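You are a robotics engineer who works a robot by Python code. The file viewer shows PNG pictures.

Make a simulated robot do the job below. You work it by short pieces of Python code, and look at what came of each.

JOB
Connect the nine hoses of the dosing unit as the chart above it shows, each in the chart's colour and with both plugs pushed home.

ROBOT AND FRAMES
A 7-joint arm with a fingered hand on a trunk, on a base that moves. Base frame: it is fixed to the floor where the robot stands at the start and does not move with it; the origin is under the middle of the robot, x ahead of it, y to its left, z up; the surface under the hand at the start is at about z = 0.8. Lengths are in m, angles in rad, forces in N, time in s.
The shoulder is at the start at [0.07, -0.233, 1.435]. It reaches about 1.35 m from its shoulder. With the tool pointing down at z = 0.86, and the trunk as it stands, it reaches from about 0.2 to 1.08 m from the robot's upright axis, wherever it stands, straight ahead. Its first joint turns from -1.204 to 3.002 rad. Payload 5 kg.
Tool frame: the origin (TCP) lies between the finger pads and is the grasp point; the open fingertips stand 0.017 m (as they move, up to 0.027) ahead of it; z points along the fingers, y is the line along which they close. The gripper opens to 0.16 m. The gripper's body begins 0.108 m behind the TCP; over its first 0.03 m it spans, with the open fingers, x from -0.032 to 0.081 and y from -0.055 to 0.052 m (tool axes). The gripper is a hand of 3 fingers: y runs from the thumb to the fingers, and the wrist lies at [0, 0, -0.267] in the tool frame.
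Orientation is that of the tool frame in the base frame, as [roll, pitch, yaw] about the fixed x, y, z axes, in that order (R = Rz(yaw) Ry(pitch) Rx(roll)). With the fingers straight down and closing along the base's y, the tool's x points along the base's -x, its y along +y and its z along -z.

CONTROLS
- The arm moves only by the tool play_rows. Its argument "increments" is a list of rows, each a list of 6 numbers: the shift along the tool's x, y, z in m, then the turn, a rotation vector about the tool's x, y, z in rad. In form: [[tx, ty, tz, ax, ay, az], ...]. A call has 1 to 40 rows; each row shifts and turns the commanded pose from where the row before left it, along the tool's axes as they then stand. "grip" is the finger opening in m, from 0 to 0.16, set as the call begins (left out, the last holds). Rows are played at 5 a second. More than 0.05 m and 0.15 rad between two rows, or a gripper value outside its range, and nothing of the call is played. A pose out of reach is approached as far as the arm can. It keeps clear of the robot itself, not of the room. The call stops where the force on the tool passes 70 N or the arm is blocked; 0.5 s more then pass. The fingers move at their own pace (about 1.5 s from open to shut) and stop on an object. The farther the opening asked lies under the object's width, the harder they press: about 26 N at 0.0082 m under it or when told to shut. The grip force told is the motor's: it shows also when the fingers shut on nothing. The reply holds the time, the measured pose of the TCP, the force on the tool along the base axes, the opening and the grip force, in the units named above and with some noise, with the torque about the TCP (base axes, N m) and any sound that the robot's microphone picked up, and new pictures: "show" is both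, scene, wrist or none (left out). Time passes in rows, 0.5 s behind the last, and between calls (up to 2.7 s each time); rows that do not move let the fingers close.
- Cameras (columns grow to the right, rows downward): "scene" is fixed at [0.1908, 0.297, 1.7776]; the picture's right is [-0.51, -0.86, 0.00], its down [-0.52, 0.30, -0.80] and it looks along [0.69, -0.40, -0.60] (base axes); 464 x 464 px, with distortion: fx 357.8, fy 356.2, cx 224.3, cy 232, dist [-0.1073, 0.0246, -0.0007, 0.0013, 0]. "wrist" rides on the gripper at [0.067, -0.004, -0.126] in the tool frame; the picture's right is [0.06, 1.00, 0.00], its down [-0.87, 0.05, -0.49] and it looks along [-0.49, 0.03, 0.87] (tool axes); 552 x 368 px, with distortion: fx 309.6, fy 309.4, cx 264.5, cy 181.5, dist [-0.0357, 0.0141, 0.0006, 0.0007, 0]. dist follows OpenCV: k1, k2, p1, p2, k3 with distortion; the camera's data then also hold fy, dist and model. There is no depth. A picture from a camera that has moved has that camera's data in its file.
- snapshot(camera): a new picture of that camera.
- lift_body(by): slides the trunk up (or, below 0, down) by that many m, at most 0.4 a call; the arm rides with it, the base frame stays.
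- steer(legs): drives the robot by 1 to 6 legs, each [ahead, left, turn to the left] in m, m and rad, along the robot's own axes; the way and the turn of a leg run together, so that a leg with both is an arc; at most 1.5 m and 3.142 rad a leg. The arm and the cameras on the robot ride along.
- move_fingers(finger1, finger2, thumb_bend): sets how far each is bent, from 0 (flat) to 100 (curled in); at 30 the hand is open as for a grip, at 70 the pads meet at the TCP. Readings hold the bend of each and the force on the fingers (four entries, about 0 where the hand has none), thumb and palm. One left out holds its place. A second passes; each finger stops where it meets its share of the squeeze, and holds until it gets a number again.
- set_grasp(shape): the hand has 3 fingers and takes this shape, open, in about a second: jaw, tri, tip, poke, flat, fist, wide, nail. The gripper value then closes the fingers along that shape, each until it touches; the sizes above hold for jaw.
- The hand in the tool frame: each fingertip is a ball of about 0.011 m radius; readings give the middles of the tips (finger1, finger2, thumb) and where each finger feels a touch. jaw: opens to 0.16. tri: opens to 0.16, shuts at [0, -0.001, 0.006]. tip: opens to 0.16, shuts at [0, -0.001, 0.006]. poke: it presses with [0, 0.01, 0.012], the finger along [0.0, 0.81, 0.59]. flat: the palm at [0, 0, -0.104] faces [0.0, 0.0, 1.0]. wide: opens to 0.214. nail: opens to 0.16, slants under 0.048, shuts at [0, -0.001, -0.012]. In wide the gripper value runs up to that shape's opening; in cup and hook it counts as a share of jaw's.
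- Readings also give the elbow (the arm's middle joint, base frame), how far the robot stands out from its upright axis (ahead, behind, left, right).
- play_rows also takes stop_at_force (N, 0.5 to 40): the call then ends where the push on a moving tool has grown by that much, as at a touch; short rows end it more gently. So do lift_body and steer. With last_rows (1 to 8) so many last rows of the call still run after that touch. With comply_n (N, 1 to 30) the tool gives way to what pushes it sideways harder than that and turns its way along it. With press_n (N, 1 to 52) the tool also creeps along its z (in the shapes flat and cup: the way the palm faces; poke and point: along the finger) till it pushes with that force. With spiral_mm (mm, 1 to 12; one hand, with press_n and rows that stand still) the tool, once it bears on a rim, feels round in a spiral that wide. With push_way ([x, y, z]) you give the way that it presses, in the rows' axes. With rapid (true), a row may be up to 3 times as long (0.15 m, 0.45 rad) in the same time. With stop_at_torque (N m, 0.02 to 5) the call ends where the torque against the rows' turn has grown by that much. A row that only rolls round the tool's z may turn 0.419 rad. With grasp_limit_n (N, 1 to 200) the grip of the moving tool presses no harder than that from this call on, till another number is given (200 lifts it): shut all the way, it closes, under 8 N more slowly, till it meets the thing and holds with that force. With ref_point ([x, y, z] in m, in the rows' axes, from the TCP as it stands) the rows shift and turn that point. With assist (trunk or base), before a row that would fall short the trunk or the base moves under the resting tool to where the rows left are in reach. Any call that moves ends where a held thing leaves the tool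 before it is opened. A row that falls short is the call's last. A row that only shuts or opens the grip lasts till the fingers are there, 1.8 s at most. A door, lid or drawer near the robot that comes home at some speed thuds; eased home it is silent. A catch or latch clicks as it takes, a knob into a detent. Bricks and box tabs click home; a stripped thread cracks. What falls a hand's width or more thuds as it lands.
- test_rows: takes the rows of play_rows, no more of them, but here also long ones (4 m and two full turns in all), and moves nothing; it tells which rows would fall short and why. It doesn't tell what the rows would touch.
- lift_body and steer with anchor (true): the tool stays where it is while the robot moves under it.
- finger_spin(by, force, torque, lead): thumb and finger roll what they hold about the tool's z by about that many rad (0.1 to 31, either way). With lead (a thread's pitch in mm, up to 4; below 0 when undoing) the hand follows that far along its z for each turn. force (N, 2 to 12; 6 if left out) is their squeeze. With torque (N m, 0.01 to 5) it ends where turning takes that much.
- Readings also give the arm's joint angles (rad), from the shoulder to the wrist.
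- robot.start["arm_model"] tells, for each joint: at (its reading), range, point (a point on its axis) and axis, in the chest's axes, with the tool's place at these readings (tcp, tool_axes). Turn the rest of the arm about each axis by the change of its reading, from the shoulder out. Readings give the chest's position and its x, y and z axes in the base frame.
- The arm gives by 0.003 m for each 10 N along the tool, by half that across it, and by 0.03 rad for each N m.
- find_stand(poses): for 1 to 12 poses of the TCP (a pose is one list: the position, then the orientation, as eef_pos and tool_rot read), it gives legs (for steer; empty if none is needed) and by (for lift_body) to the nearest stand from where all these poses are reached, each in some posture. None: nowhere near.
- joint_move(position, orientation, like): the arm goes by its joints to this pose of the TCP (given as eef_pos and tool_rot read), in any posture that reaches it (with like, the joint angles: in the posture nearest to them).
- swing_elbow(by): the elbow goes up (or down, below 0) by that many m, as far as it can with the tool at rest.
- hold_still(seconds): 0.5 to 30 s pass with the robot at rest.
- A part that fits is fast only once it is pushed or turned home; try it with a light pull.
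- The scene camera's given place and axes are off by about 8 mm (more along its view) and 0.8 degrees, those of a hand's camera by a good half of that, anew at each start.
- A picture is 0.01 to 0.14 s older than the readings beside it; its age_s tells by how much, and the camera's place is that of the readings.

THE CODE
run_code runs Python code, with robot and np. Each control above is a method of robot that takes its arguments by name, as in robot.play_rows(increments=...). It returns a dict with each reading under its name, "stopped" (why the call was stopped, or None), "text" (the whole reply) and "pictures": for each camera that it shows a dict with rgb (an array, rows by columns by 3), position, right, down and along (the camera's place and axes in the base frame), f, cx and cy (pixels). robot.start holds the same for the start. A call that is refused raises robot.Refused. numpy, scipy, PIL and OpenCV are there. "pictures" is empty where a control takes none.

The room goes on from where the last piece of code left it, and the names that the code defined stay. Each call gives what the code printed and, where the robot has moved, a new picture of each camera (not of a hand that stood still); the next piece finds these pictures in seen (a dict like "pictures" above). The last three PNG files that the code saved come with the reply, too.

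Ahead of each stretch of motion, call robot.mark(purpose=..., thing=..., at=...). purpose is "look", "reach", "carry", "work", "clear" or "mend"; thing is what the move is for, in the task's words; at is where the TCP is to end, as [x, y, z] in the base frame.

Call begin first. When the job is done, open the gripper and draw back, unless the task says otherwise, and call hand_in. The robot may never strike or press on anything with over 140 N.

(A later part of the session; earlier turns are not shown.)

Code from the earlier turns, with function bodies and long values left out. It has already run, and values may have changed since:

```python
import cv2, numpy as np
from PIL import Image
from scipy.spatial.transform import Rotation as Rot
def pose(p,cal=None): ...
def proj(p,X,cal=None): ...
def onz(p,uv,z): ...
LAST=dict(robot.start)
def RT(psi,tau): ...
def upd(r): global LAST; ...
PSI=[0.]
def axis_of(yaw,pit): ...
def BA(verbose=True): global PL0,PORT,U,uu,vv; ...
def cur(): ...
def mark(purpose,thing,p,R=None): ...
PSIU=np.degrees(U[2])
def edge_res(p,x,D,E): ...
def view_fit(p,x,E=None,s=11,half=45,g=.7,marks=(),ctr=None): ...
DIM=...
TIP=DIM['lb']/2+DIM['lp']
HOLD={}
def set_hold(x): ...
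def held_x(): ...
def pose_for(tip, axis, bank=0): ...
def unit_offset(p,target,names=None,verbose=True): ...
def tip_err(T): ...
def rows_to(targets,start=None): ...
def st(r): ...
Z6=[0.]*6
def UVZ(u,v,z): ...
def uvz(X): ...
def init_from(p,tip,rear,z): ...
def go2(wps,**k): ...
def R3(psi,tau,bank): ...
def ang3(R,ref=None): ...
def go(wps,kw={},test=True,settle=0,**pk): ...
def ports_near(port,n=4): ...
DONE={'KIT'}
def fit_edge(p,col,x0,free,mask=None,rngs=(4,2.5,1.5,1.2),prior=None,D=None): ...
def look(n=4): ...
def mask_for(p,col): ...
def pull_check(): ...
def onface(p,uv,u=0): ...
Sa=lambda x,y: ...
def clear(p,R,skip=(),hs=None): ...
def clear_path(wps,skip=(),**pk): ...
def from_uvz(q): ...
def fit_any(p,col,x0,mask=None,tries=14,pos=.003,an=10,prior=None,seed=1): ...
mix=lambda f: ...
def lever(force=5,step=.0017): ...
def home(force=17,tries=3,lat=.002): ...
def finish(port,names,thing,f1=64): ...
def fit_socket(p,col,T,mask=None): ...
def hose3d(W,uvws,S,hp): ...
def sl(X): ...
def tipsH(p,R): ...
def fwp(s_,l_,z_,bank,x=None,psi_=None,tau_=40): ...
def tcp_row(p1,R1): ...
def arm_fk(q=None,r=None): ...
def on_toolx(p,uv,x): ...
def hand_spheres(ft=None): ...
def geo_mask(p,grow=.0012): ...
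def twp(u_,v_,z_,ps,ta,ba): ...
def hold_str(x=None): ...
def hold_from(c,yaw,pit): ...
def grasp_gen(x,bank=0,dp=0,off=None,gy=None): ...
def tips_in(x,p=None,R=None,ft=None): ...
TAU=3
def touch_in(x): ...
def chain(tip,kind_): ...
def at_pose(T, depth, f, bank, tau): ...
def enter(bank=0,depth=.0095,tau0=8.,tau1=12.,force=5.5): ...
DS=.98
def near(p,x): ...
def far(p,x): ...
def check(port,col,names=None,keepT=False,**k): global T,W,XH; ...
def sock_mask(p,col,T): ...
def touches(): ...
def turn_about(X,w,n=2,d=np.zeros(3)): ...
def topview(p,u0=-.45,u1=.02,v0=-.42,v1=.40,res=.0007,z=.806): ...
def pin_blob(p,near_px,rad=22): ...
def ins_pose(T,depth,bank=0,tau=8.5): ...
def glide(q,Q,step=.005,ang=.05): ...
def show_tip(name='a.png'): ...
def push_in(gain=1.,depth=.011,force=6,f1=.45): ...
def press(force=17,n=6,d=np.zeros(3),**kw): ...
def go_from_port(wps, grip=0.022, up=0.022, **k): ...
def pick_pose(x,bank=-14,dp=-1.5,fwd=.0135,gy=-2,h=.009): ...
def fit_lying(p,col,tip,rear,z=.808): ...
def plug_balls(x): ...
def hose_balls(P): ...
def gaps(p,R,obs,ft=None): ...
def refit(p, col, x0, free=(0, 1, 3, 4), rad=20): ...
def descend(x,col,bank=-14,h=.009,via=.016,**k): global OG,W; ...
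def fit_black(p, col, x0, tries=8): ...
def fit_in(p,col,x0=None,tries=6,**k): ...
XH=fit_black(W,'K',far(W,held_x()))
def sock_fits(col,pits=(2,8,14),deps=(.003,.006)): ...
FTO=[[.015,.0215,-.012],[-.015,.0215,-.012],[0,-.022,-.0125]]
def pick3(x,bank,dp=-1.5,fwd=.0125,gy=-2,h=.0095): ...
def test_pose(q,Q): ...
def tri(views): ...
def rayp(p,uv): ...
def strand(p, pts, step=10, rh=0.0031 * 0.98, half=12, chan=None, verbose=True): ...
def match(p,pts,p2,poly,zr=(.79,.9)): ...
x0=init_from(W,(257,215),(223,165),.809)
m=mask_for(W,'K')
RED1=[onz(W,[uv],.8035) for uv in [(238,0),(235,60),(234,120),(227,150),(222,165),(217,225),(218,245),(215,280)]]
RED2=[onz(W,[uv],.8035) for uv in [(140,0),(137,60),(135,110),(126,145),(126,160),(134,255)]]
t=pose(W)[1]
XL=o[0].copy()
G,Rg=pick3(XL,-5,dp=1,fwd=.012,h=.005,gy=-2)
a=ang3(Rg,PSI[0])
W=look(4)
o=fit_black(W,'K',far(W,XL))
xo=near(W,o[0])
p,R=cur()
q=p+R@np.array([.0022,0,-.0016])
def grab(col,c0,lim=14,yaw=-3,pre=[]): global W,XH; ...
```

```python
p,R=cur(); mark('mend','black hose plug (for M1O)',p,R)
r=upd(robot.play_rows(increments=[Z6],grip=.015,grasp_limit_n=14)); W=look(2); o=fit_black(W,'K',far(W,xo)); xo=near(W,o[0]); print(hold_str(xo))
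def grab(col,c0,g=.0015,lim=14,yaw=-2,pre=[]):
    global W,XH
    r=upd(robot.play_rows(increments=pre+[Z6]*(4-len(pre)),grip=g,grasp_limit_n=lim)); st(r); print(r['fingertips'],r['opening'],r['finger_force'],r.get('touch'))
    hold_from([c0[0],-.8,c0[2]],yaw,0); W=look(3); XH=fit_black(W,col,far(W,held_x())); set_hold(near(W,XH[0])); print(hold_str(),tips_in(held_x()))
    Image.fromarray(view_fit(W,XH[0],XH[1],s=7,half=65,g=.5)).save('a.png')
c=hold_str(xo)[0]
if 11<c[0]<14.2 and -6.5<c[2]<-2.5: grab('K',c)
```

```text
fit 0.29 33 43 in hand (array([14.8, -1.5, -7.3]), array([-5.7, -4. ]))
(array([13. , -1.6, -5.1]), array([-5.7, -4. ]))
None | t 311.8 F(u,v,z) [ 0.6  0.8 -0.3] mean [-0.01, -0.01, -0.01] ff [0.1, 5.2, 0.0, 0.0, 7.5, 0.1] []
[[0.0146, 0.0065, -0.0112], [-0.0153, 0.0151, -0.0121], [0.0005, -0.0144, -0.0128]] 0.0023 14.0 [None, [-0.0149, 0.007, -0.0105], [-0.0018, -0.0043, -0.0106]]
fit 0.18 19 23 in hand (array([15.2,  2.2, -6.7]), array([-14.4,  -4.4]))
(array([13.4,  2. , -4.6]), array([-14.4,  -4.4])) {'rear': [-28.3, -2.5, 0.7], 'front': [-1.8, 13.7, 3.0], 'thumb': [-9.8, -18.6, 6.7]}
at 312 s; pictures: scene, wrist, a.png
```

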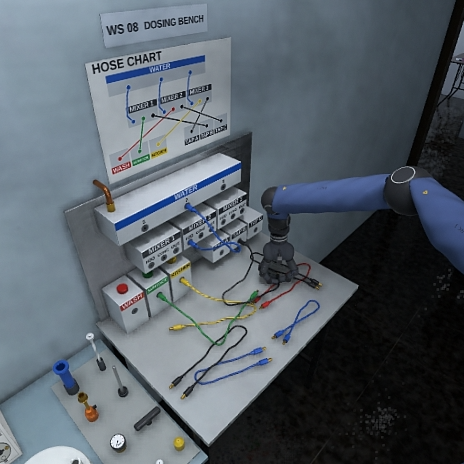

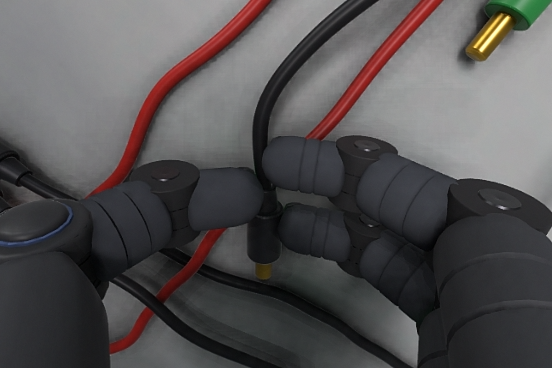

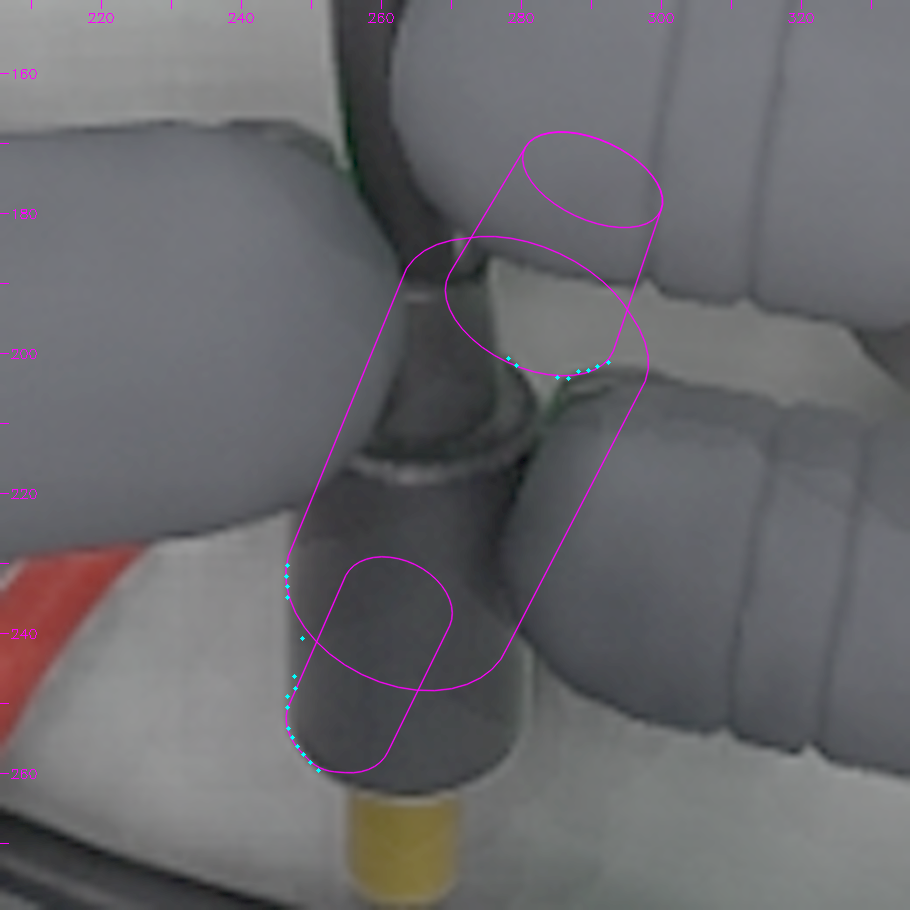

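```python
hold_from([23,-1,-4.5],-1,-2); W=look(5); XH=fit_black(W,'K',far(W,held_x()),tries=12); set_hold(near(W,XH[0])); print(hold_str(),tips_in(held_x()),touch_in(held_x()),uvz(held_x()[:3]),np.degrees(held_x()[3:]))
Image.fromarray(view_fit(W,XH[0],XH[1],s=7,half=65,g=.5)).save('a.png')
```

```text
fit 0.09 49 51 in hand (array([24.1, -0.5, -6. ]), array([ 1.7, -3. ]))
(array([22.2, -0.6, -3.8]), array([ 1.7, -3. ])) {'rear': [-36.5, 8.2, -0.8], 'front': [-6.6, 16.2, 2.7], 'thumb': [-23.3, -12.8, 3.9]} [None, [-7.1, 8.0, 1.6], [-20.5, -3.0, 1.2]] [-0.1951 -0.2109  0.8101] [-37.31684081 -15.66722163]
at 312 s; pictures: a.png
```

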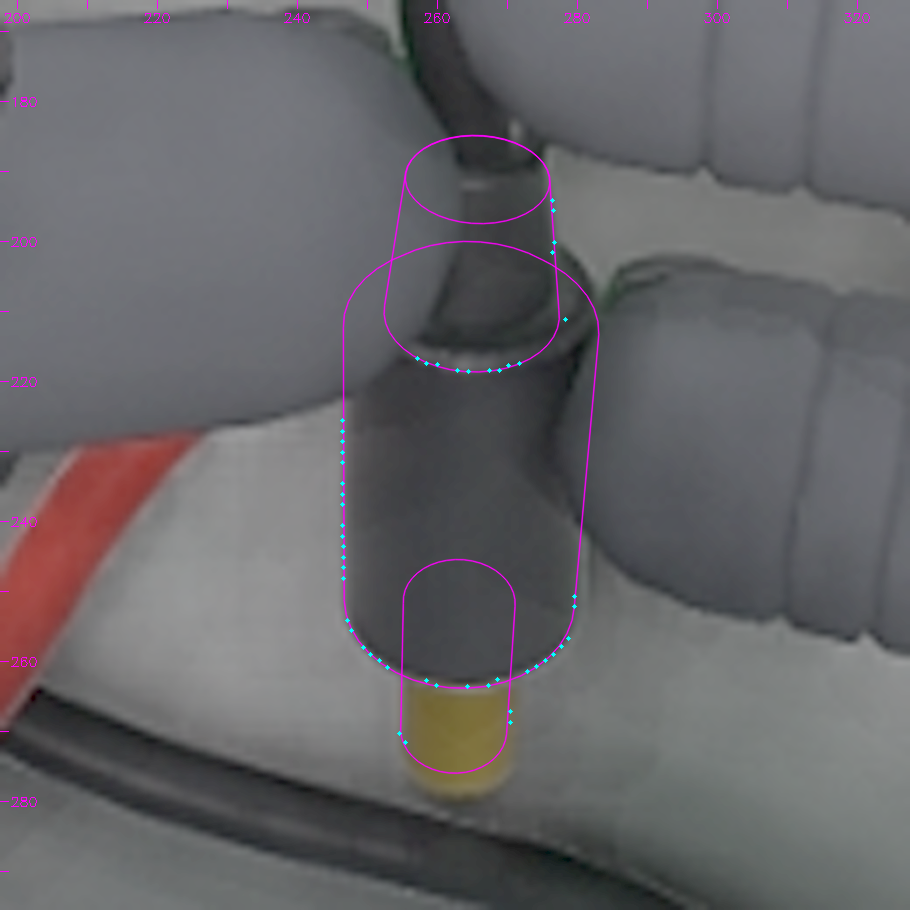

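```python
def fit_held(p,col,c0,yaw=0,pits=(-6,-2,2,6,10),dz=(-1.5,0,1.5),verbose=False):
    # scan pitch and height; score on all edges, the pin's end counting triple
    p0,R=cur(); B=RT(0,TAU); m=mask_for(p,col); t=pose(p)[1]; res=[]
    for pit in pits:
        for d in dz:
            a=R@(B.T@axis_of(*np.radians([yaw,pit]))); c=p0+R@(B.T@np.array(c0)*.001); c=t+(c-t)/DS*(1+d*.007); x0=np.r_[c,np.arctan2(a[1],a[0]),np.arcsin(a[2])]; ry=(c-t)/np.linalg.norm(c-t)
            pr=lambda y:np.r_[(y[:3]-x0[:3])/.005,(y[3:]-x0[3:])/np.radians(10),(y[:3]-x0[:3])@ry/.003]
            try: o=fit_edge(p,col,x0,range(5),mask=m,rngs=(4,3,2,1.5,1.2),prior=pr)
            except Exception: continue
            x=o[0]; E=o[1]; rs=abs(edge_res(p,x,DIM,E)); tipuv=proj(p,x[:3]+axis_of(*x[3:])*TIP)[0]; wt=1+2*((E[:,0]==2)&(np.linalg.norm(E[:,2:]-tipuv,axis=1)<8))
            sc=(wt*np.where(rs<.5,1,-.5)).sum(); res.append((sc,o))
            if verbose: print(pit,d,sc,round(o[2],2),hold_str(near(p,x)))
    res.sort(key=lambda r_:-r_[0]); o=res[0][1]; print('fit',res[0][0],round(o[2],2),o[3],len(o[1]),'hold',hold_str(near(p,o[0]))); return o
XH=fit_held(W,'K',[22.2,-.6,-3.8],1,verbose=True); set_hold(near(W,XH[0])); print(tips_in(held_x()),touch_in(held_x()),uvz(held_x()[:3]),np.degrees(held_x()[3:]))
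Image.fromarray(view_fit(W,XH[0],XH[1],s=7,half=65,g=.5)).save('a.png')
```

```text
-6 -1.5 32.5 0.11 (array([20.7, -0.6, -2.3]), array([ 1.6, -4.1]))
-6 0 41.5 0.11 (array([21.8, -0.6, -3.5]), array([ 1.6, -3.4]))
-6 1.5 43.5 0.08 (array([22.5, -0.7, -4.2]), array([ 1.6, -3.1]))
-2 -1.5 33.0 0.1 (array([20.9, -0.6, -2.5]), array([ 1.6, -4. ]))
-2 0 43.0 0.13 (array([21.8, -0.6, -3.4]), array([ 1.8, -3.4]))
-2 1.5 45.0 0.09 (array([22.5, -0.6, -4.1]), array([ 1.7, -3. ]))
2 -1.5 42.0 0.12 (array([21.2, -0.6, -2.8]), array([ 1.8, -3.6]))
2 0 61.5 0.11 (array([21.2, -0.7, -3.6]), array([2.1, 2.4]))
2 1.5 45.0 0.09 (array([22.6, -0.6, -4.2]), array([ 1.7, -2.7]))
6 -1.5 45.0 0.14 (array([20.5, -0.7, -3. ]), array([1.8, 2.4]))
6 0 60.5 0.16 (array([21.2, -0.6, -3.5]), array([2. , 2.1]))
6 1.5 59.5 0.15 (array([21.8, -0.7, -4.2]), array([2. , 2.7]))
10 -1.5 55.0 0.09 (array([20.6, -0.7, -3.1]), array([2.1, 2.8]))
10 0 47.5 0.12 (array([21.1, -0.7, -3.6]), array([2. , 3.1]))
10 1.5 54.5 0.15 (array([21.7, -0.6, -4.2]), array([1.8, 3.7]))
fit 61.5 0.11 51 56 hold (array([21.2, -0.7, -3.6]), array([2.1, 2.4]))
{'rear': [-35.3, 8.7, 2.3], 'front': [-5.2, 16.2, 3.0], 'thumb': [-22.0, -12.5, 5.7]} [None, [-5.8, 8.1, 2.0], [-19.3, -2.7, 2.8]] [-0.1957 -0.2102  0.8106] [-36.53418217 -10.3136982 ]
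at 312 s; pictures: a.png
```

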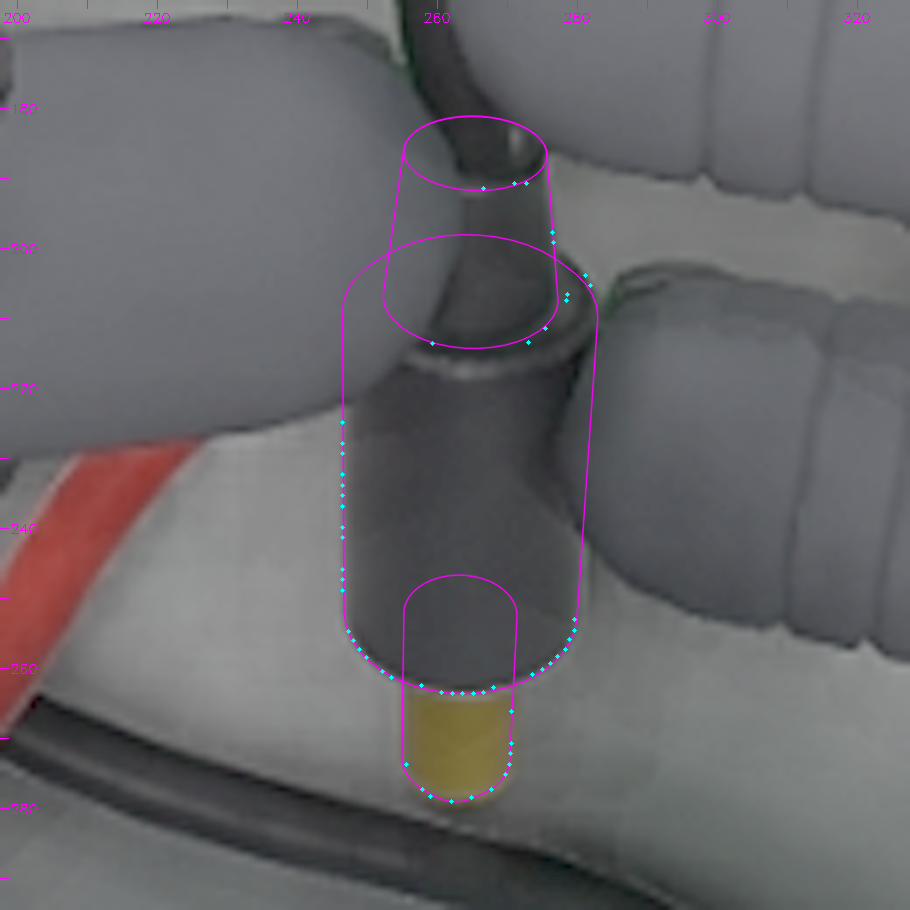

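```python
HS=hand_spheres(); T=PORT['M1O']+[0,0,.001]-vv*.0004
def ins0(T,depth,bank,pit=0):
    up=Rot.from_rotvec(uu*np.radians(bank)).apply([0,0,1.]); pa=np.radians(pit); return pose_for(T+uu*depth,uu*np.cos(pa)+up*np.sin(pa),bank)
q,Q=ins0(T,-.007,-15); p,R=cur(); a=ang3(Q,0); print(uvz(q),a,clear(*ins0(T,.008,-15)),clear(*ins0(T,.0157,-15,2)))
wps=[(p+[0,0,.045],PSI[0],-4,-5),(UVZ(-.27,-.13,.91),-22,2,-8),(UVZ(-.31,0,.97),0,5,-12),(UVZ(-.29,.125,1.02),a[0],5,-15),(UVZ(-.14,.135,1.036),a[0],3,a[2]),(q-uu*.03+vv*.008,)+a,(q,)+a]
cp=clear_path(wps); print(cp)
def check(port,col,names=None,keepT=False,pits=None):
    global W,T,XH
    W=look(3); c,(yw,pt)=hold_str(); XH=fit_held(W,col,c,yw,pits=pits or (pt-5,pt-2,pt,pt+2,pt+5),dz=(-1,0,1)); set_hold(near(W,XH[0]))
    if not keepT: T=PORT[port]+unit_offset(W,port,[q for q in (names or ports_near(port,7)) if q not in DONE])
    print('tip err',tip_err(T),tips_in(held_x())); Image.fromarray(view_fit(W,XH[0],XH[1],s=7,half=62,marks=[T],g=.5,ctr=proj(W,XH[0][:3])[0]+[0,12])).save('a.png')
if all(v[0]>=8 for v in cp[1].values()):
    mark('carry','black hose plug to MIXER 1 OUT',q,Q)
    r=go(wps,vmax=.038,settle=1); print(r['fingertips'],r.get('touch')); check('M1O','K')
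```

```text
[-0.0569  0.1121  1.0315] (np.float64(13.569478041401325), np.float64(1.2018513454708446), np.float64(-14.989835330493264)) {'table': (217, 'f2'), 'unit': (5, 'wrist-water'), 'plugs': (18, 'th-M2H'), 'blue': (18, 'th'), 'yel': (133, 'f2'), 'grn': (139, 'f2')} {'table': (216, 'f1'), 'unit': (3, 'f2-M1'), 'plugs': (15, 'th-M2H'), 'blue': (18, 'th'), 'yel': (131, 'f1'), 'grn': (137, 'f2')}
(18, {'table': (15, 'f2', 0), 'unit': (20, 'wrist-water', 17), 'plugs': (20, 'th-M2H', 17), 'blue': (14, 'th', 13), 'yel': (127, 'f2', 5), 'grn': (139, 'f2', 15)})
21 rows; err mm [-0.6  1.8  0.1] ang [ 14.    1.1 -15. ] | None t 316.3 F [0.1, -0.2, -0.7] ff [0.0, 6.1, 0.0, 0.0, 12.2, 0.0] 
[[0.015, 0.0066, -0.0104], [-0.0146, 0.0148, -0.0115], [-0.0005, -0.012, -0.0125]] [None, [-0.0149, 0.0067, -0.0093], [-0.0033, -0.0038, -0.0062]]
fit 62.0 0.15 55 57 hold (array([23.3, -1.2, -3. ]), array([-0.9, 14.3]))
ports [('M1O', array([-2.5,  1. ]), 1.018, 41), ('M1C', array([-1.9,  1.1]), 1.02, 48)] offset u,v,z [-0.7 -1.   1.5]
tip err (array([-4.9,  2.4,  6.3]), array([ 0.7, 12.2])) {'rear': [-37.1, 9.5, 7.3], 'front': [-7.9, 16.6, 0.5], 'thumb': [-21.2, -8.5, 11.1]}
at 316 s; pictures: scene, wrist, a.png
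```

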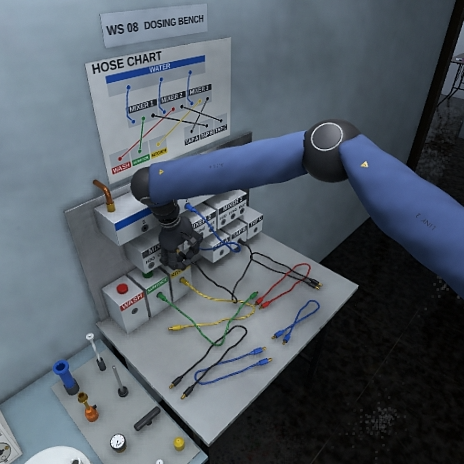

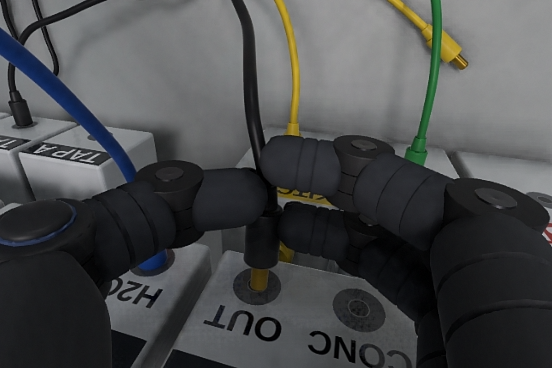

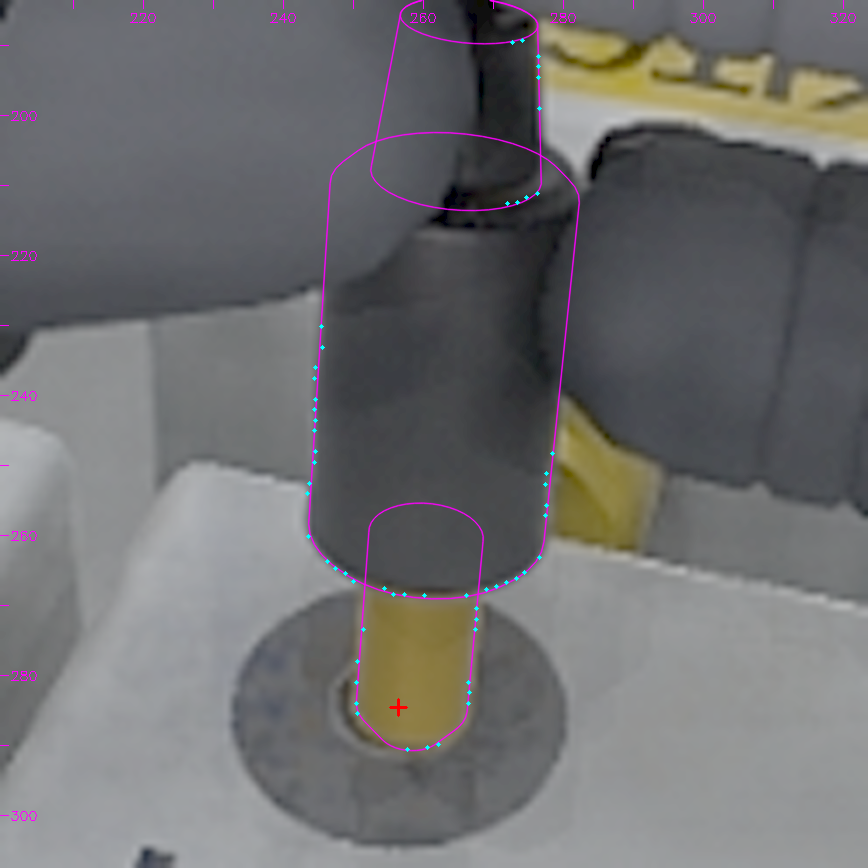

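```python
r=upd(robot.hold_still(seconds=2.5)); st(r); print(r['fingertips'],r.get('touch'),r['opening'],r['finger_force']); check('M1O','K')
```

```text
None | t 318.8 F(u,v,z) [-0.3 -0.4 -0.5] mean [-0.08, -0.25, -0.71] ff [0.0, 6.1, 0.0, 0.0, 12.2, 0.1] []
[[0.015, 0.0066, -0.0104], [-0.0146, 0.0148, -0.0115], [-0.0005, -0.012, -0.0125]] [None, [-0.0156, 0.0069, -0.0097], [-0.003, -0.0043, -0.0065]] 0.0 14.0
fit 68.5 0.1 54 57 hold (array([23.5, -1.2, -3.2]), array([-1. , 15.4]))
ports [('M1O', array([-2.3,  0.9]), 1.018, 40), ('M1C', array([-1.6,  1.1]), 1.021, 48)] offset u,v,z [-0.7 -0.8  1.5]
tip err (array([-4.8,  2.5,  6.7]), array([ 0.9, 13.4])) {'rear': [-37.1, 9.7, 8.3], 'front': [-8.1, 16.7, 0.9], 'thumb': [-21.2, -8.4, 11.9]}
at 319 s; pictures: scene, wrist, a.png
```

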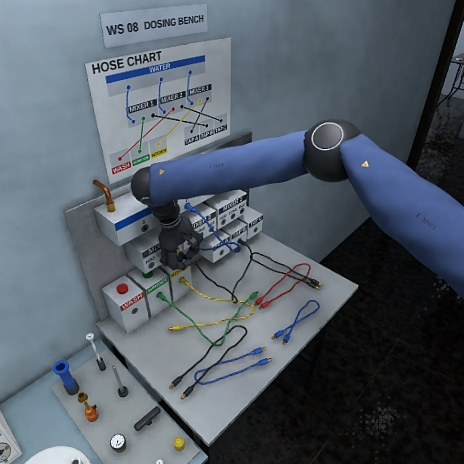

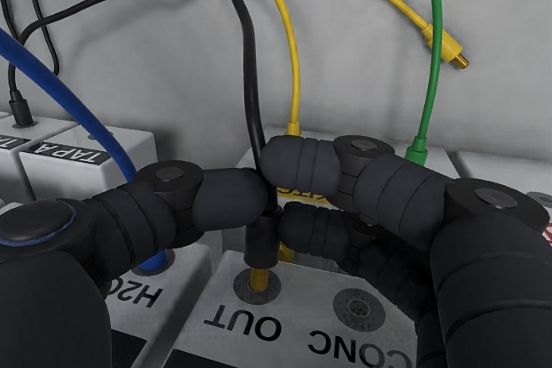

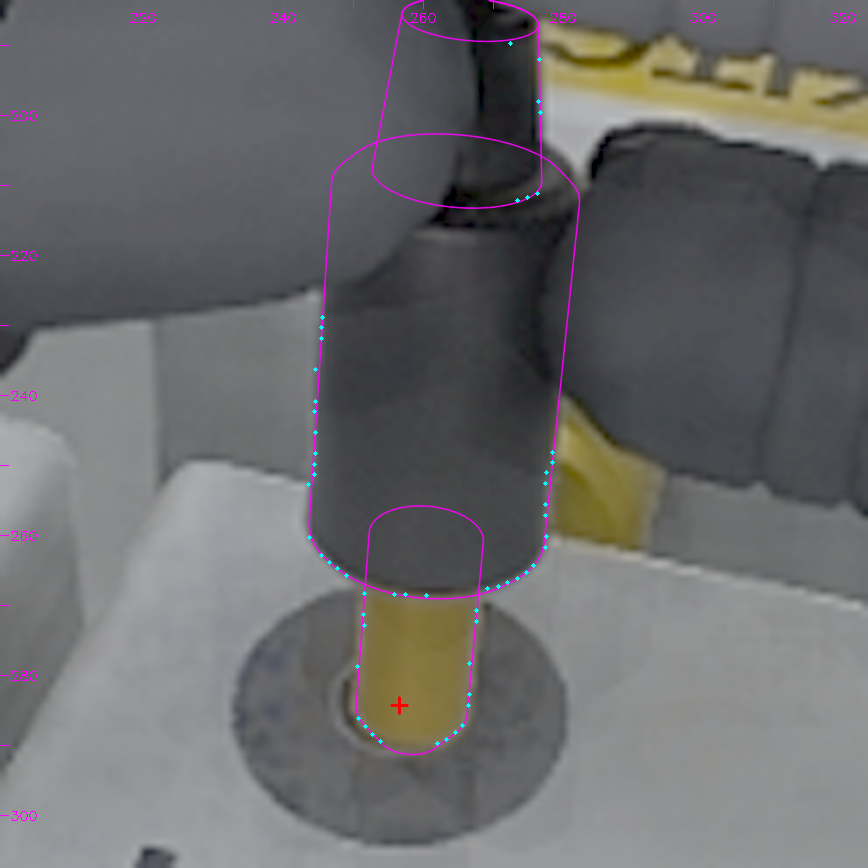

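```python
def pose_keep(tip,R): return tip-R@(HOLD['c']+HOLD['a']*TIP),R
p,R=cur(); a=ang3(R,PSI[0]); Q=R3(a[0]-.5,-1.5,a[2]); q,_=pose_keep(T-uu*.002,Q); print(clear(q,Q),clear(q+uu*.006,Q),uvz(arm_fk()[0][4]))
mark('work','black hose plug into MIXER 1 OUT',q+uu*.018,Q)
r=upd(robot.play_rows(increments=rows_to(glide(q,Q,step=.004))+[Z6])); st(r); check('M1O','K'); print(uvz(arm_fk()[0][4]))
```

```text
{'table': (212, 'f2'), 'unit': (8, 'wrist-water'), 'plugs': (18, 'th-M2H'), 'blue': (15, 'th'), 'yel': (128, 'f2'), 'grn': (134, 'f2')} {'table': (212, 'f2'), 'unit': (2, 'wrist-water'), 'plugs': (17, 'th-M2H'), 'blue': (16, 'th'), 'yel': (128, 'f2'), 'grn': (134, 'f2')} [-0.0887  0.2337  1.3577]
None | t 319.6 F(u,v,z) [-0.2 -0.4 -0.5] mean None ff [0.1, 6.1, 0.0, 0.0, 12.4, 0.0] []
fit 63.5 0.16 55 58 hold (array([24. , -1.2, -3.7]), array([-1.2, 15.5]))
ports [('M1O', array([-1.8,  2.6]), 1.013, 40), ('M1C', array([-1.6,  2.6]), 1.017, 47)] offset u,v,z [ 0.5 -0.6  1.3]
tip err (array([-2.3, -0.4,  0.4]), array([-0.6, 11. ])) {'rear': [-37.4, 9.8, 9.0], 'front': [-8.4, 16.8, 1.5], 'thumb': [-21.4, -8.2, 12.5]}
[-0.072   0.2375  1.3518]
at 320 s; pictures: scene, wrist, a.png
```

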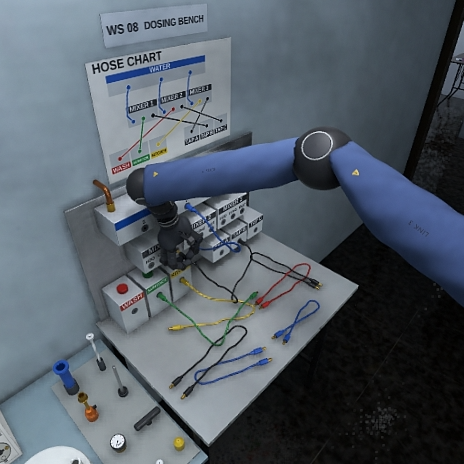

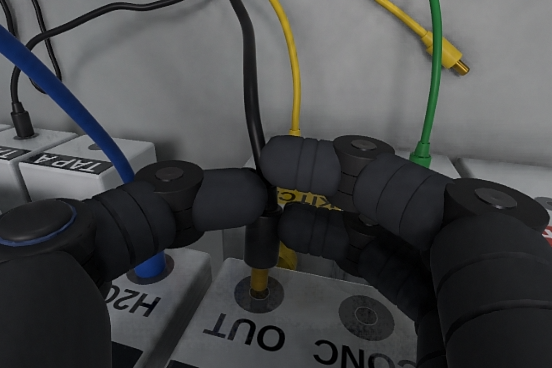

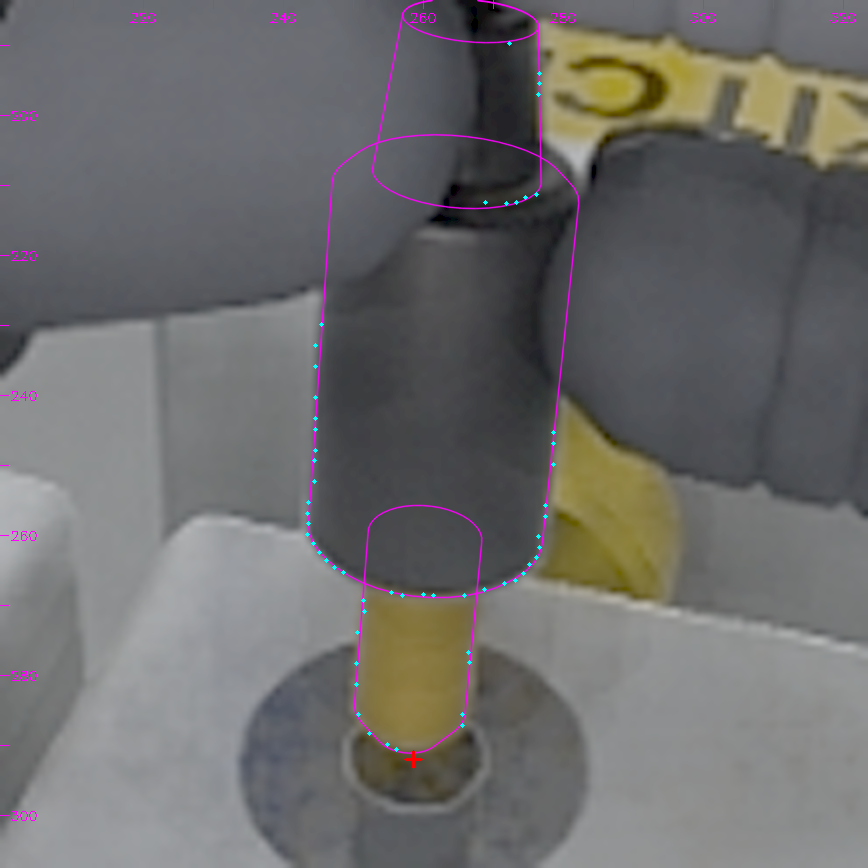

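```python
def feed(d,lat=np.zeros(3),step=.0012,force=2.5,extra=0):
    p,R=cur(); n=int(np.ceil(d/step)); tg=[(p+uu*d*(i+1)/n+lat*min(1,(i+1)/2),R) for i in range(n)]
    r=upd(robot.play_rows(increments=rows_to(tg)+[Z6]*extra,stop_at_force=force)); st(r); print('moved',((cur()[0]-p)@np.stack([uu,vv,[0,0,1]],1)*1000).round(1),'tip',tip_err(T)[0]); return r
r=feed(.0062,vv*.0003); check('M1O','K'); print(LAST.get('touch'))
```

```text
None | t 321.3 F(u,v,z) [-0.6  0.3 -0.4] mean None ff [0.0, 6.1, 0.1, 0.1, 12.3, 0.1] []
moved [ 4.1 -1.8 -0.1] tip [ 1.8 -2.2  0.4]
fit 78.0 0.15 61 63 hold (array([23.5, -1.2, -3.3]), array([-0.8, 15.5]))
ports [('M1O', array([-3.4,  1.3]), 1.016, 39), ('M1C', array([-3.1,  1.4]), 1.015, 34)] offset u,v,z [-0.1 -1.4  1.3]
tip err (array([ 1.8, -1.1,  0.8]), array([-0.2, 11. ])) {'rear': [-36.9, 9.9, 8.3], 'front': [-7.9, 16.7, 0.9], 'thumb': [-21.1, -8.2, 11.9]}
[None, [-0.0154, 0.0061, -0.0098], [-0.0028, -0.0036, -0.0054]]
at 321 s; pictures: scene, wrist, a.png
```

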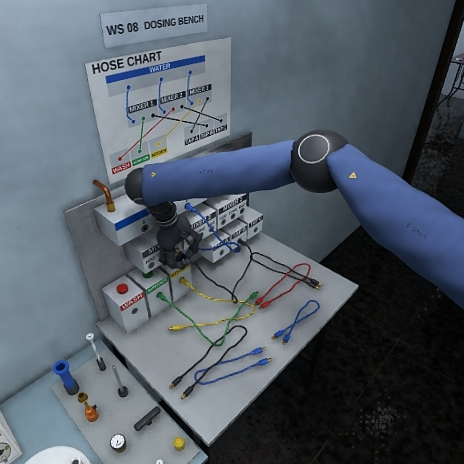

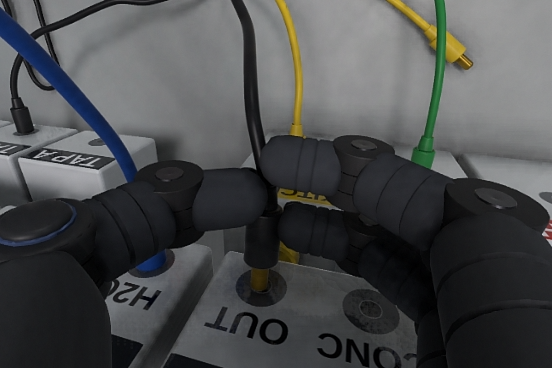

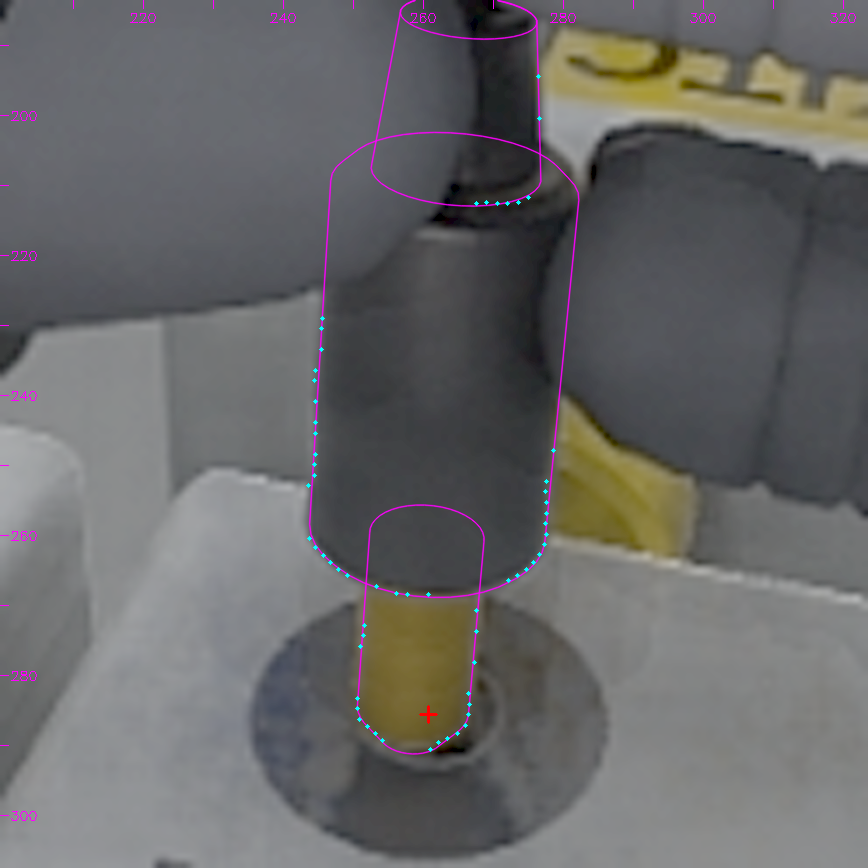

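```python
r=feed(.0015,vv*.0012-np.array([0,0,.0014]),step=.0008,extra=1); check('M1O','K'); print(LAST.get('touch'))
```

```text
None | t 322.2 F(u,v,z) [-0.2 -0.2 -0.5] mean None ff [0.1, 6.4, 0.1, 0.0, 12.5, 0.0] []
moved [ 1.   3.2 -1.7] tip [ 2.9  2.3 -0.9]
fit 68.0 0.15 58 62 hold (array([22.8, -1.3, -2.7]), array([-1., 15.]))
ports [('M1O', array([-2.4,  0.9]), 1.011, 37), ('M1C', array([-2.1,  0.8]), 1.013, 35)] offset u,v,z [-0.1 -0.9  0.9]
tip err (array([ 2.3,  1.8, -0.1]), array([-0.5, 10.5])) {'rear': [-36.6, 9.6, 7.3], 'front': [-7.5, 16.6, 0.1], 'thumb': [-20.7, -8.4, 11.0]}
[None, [-0.0152, 0.0069, -0.0091], [-0.003, -0.0045, -0.006]]
at 322 s; pictures: scene, wrist, a.png
```

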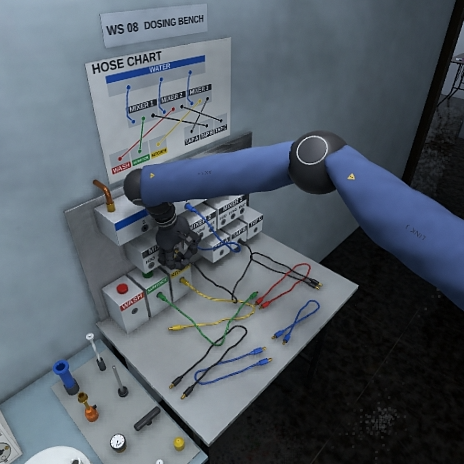

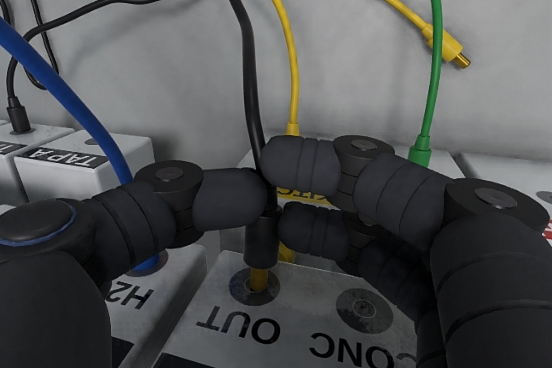

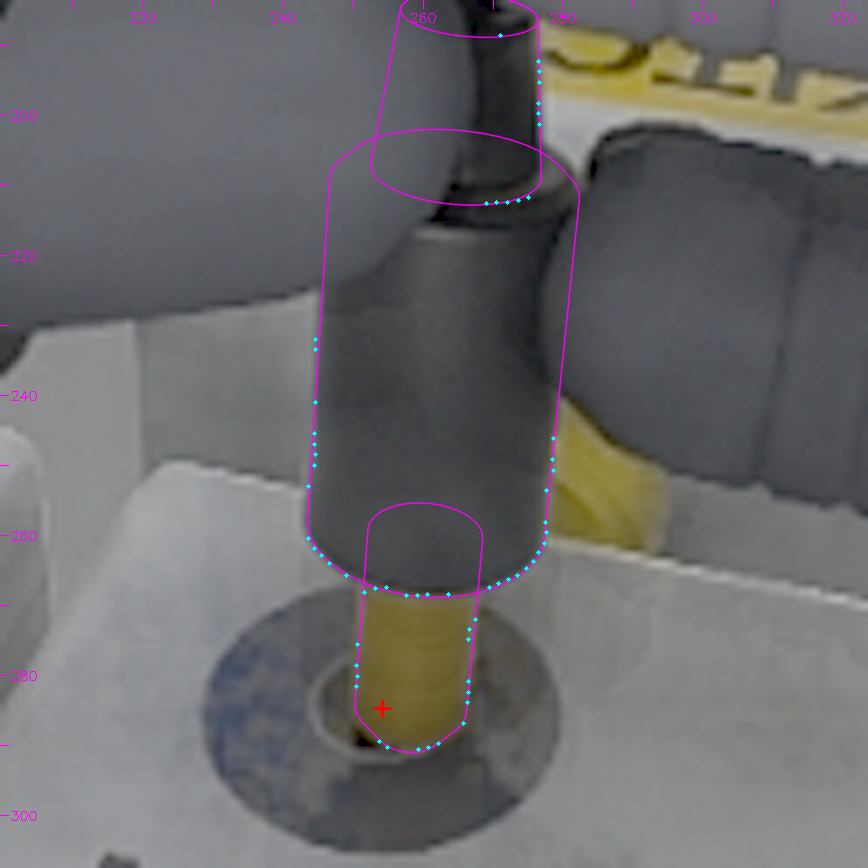

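```python
p,R=cur(); r=upd(robot.play_rows(increments=rows_to([(p-vv*.0006-[0,0,.0005],R)]))); print('moved',((cur()[0]-p)@np.stack([uu,vv,[0,0,1]],1)*1000).round(1)); st(r); check('M1O','K')
```

```text
moved [ 0.1  0.6 -0.6]
None | t 322.7 F(u,v,z) [-0.5 -0.9  0.3] mean None ff [0.0, 6.4, 0.0, 0.0, 12.8, 0.0] []
fit 72.5 0.13 58 61 hold (array([22.9, -1.3, -2.8]), array([-1.2, 15.4]))
ports [('M1O', array([0.2, 0.6]), 1.017, 37), ('M1C', array([0.9, 0.6]), 1.02, 33)] offset u,v,z [-0.5  0.3  0.8]
tip err (array([ 2.9,  1.1, -0.5]), array([-0.6, 10.8])) {'rear': [-36.6, 9.6, 7.6], 'front': [-7.6, 16.6, 0.2], 'thumb': [-20.7, -8.4, 11.3]}
at 323 s; pictures: scene, wrist, a.png
```

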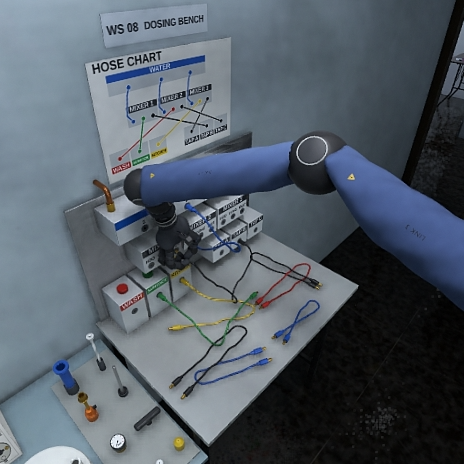

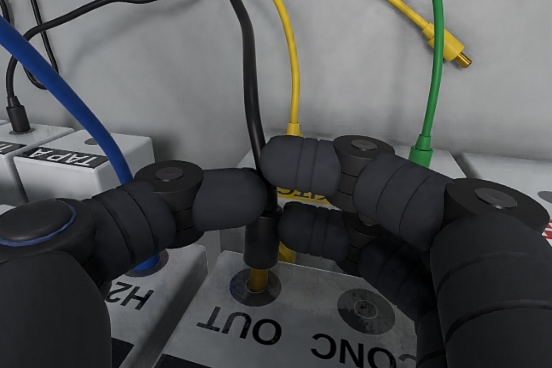

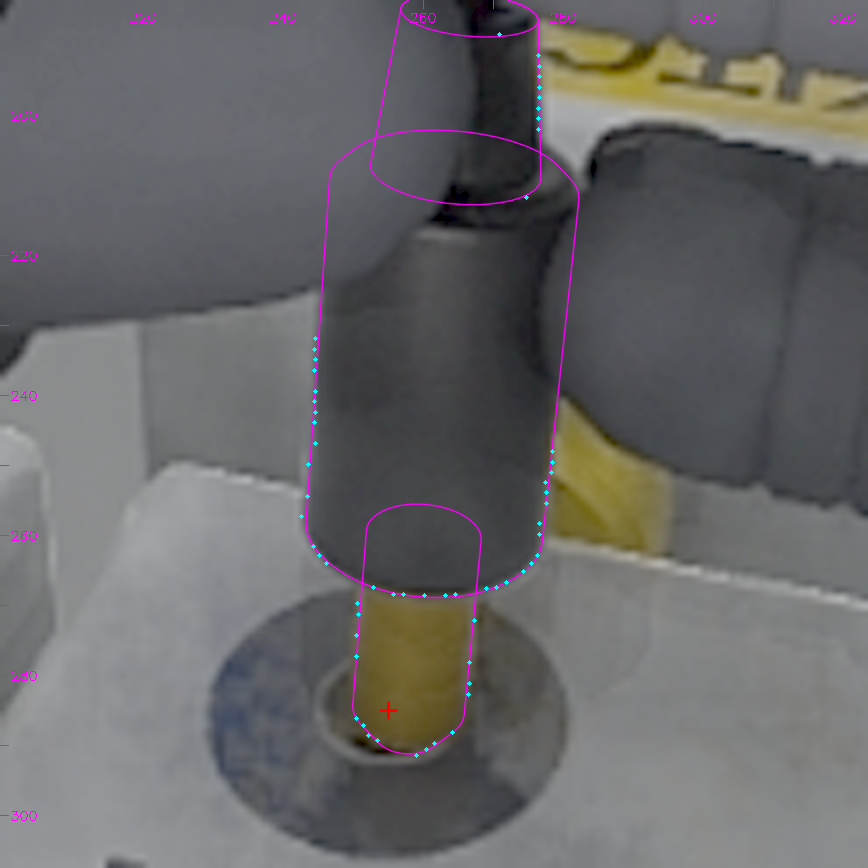

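```python
r=feed(.003,-vv*.001,step=.001,extra=2); check('M1O','K'); print(LAST.get('touch'))
```

```text
stopped in row 4: the force on the tool changed by as much as was asked; the commanded pose now lies on the row's line, as far along as the tool got | t 324.1 F(u,v,z) [-0.7 -0.9 -1.4] mean None ff [0.0, 6.3, 0.1, 0.0, 14.1, 0.0] []
moved [ 2.7 -0.8  1.5] tip [5.6 0.3 1.1]
fit 63.5 0.17 60 71 hold (array([22.8, -1.3, -2.7]), array([-0.8, 13.1]))
ports [('M1O', array([0.6, 3.7]), 1.023, 38), ('M1C', array([1.9, 4.2]), 1.03, 27)] offset u,v,z [0.1 0.8 2. ]
tip err (array([ 5. , -0.3, -1.3]), array([-0.8,  8.7])) {'rear': [-36.8, 9.3, 6.2], 'front': [-7.6, 16.5, -0.1], 'thumb': [-20.9, -8.6, 10.4]}
[None, [-0.0158, 0.0072, -0.0095], [-0.0032, -0.0042, -0.0053]]
at 324 s; pictures: scene, wrist, a.png
```

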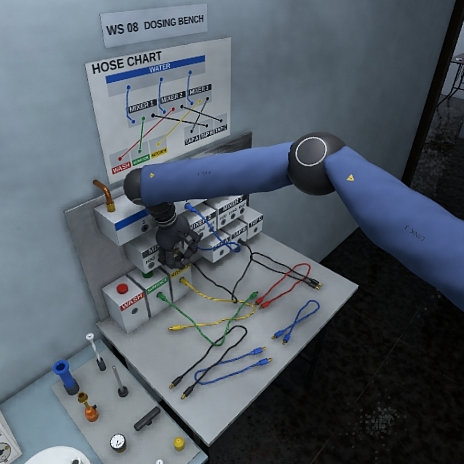

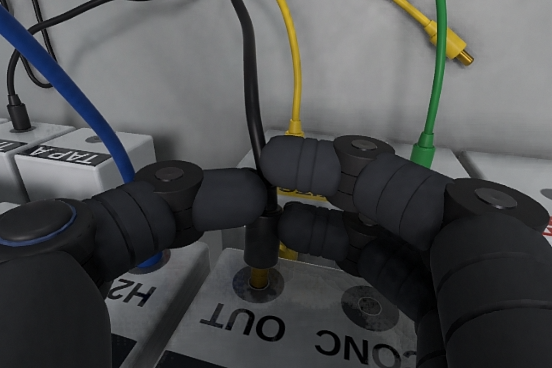

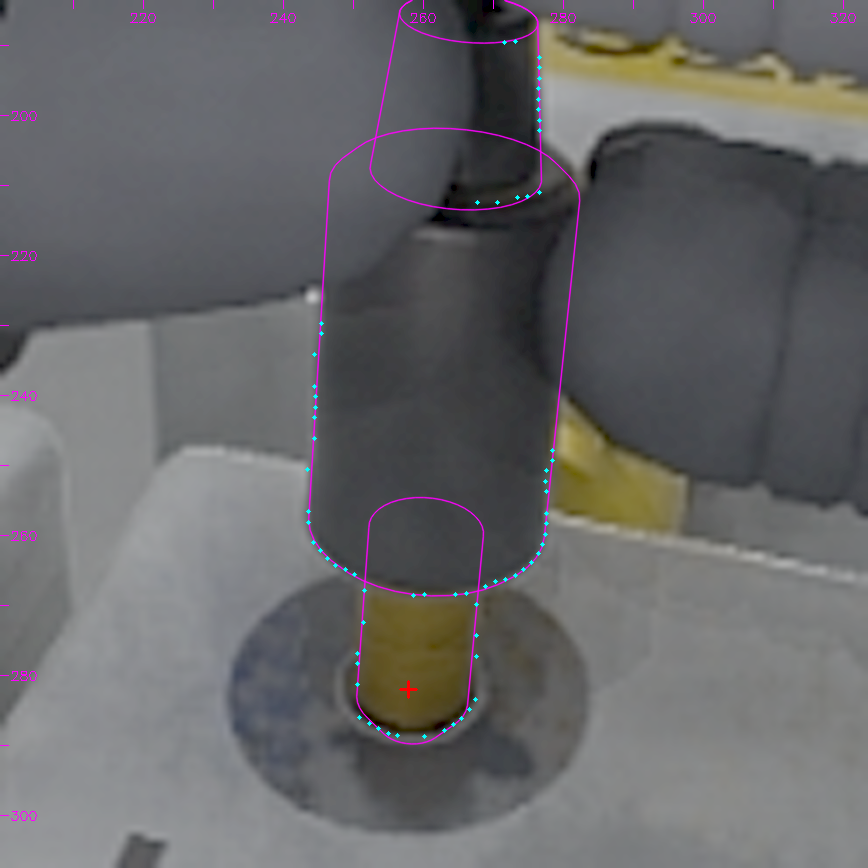

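```python
p,R=cur(); up=Rot.from_rotvec(uu*np.radians(-8)).apply([0,0,1.])
tg=[(p+np.array([0,0,.0068])*(i+1)/4+uu*.0022*(i+1)/4,R) for i in range(4)]
r=upd(robot.play_rows(increments=rows_to(tg)+[Z6],stop_at_force=7)); st(r); print('moved',((cur()[0]-p)@np.stack([uu,vv,[0,0,1]],1)*1000).round(1),r['fingertips'],r.get('touch'))
W=look(4); T=PORT['M1O']+unit_offset(W,'M1O',['M1C','M1O','M2C','M2O']); print(touches()); XS=sock_fits('K',pits=(0,4,9),deps=(.004,.007))
```

```text
None | t 325.4 F(u,v,z) [-3.  -1.4 -1.2] mean None ff [0.0, 5.4, 0.0, 0.0, 17.2, 0.0] []
moved [ 1.1 -2.2  5.5] [[0.015, 0.0066, -0.0104], [-0.0146, 0.0148, -0.0115], [-0.0005, -0.012, -0.0125]] [None, [-0.0162, 0.0078, -0.0076], [-0.0054, -0.004, -0.0043]]
ports [('M1C', array([-4.1,  0.4]), 1.008, 26), ('M1O', array([-4.1,  0.2]), 1.014, 36)] offset u,v,z [-0.3 -1.8  1.1]
[None, [-28.1, 9.3, -2.4], [-39.5, -2.4, -2.2]]
depth 1.6 [-4.3 -7. ] 0.29 40 47 (array([15.8, -0.9,  1.7]), array([ 0.2, -2.8]))
depth 2.1 [-3.9 -5.4] 0.26 39 55 (array([16.2, -0.8,  0.9]), array([ 0.1, -1.1]))
depth 1.9 [-3.1 -6.5] 0.17 37 47 (array([16. , -1.2,  1.3]), array([ 1.1, -1.9]))
depth 7.0 [ 1.3 11.4] 0.22 33 41 (array([22. , -0.8, -5.6]), array([ 0.6, 16.5]))
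depth 2.1 [-3.5 -5.7] 0.29 43 56 (array([16.2, -1. ,  1. ]), array([ 0.6, -1.3]))
depth 7.6 [ 2.4 16.6] 0.22 31 42 (array([23.4, -0.7, -7.2]), array([ 0.3, 21.8]))
at 325 s; pictures: scene, wrist, a.png
```

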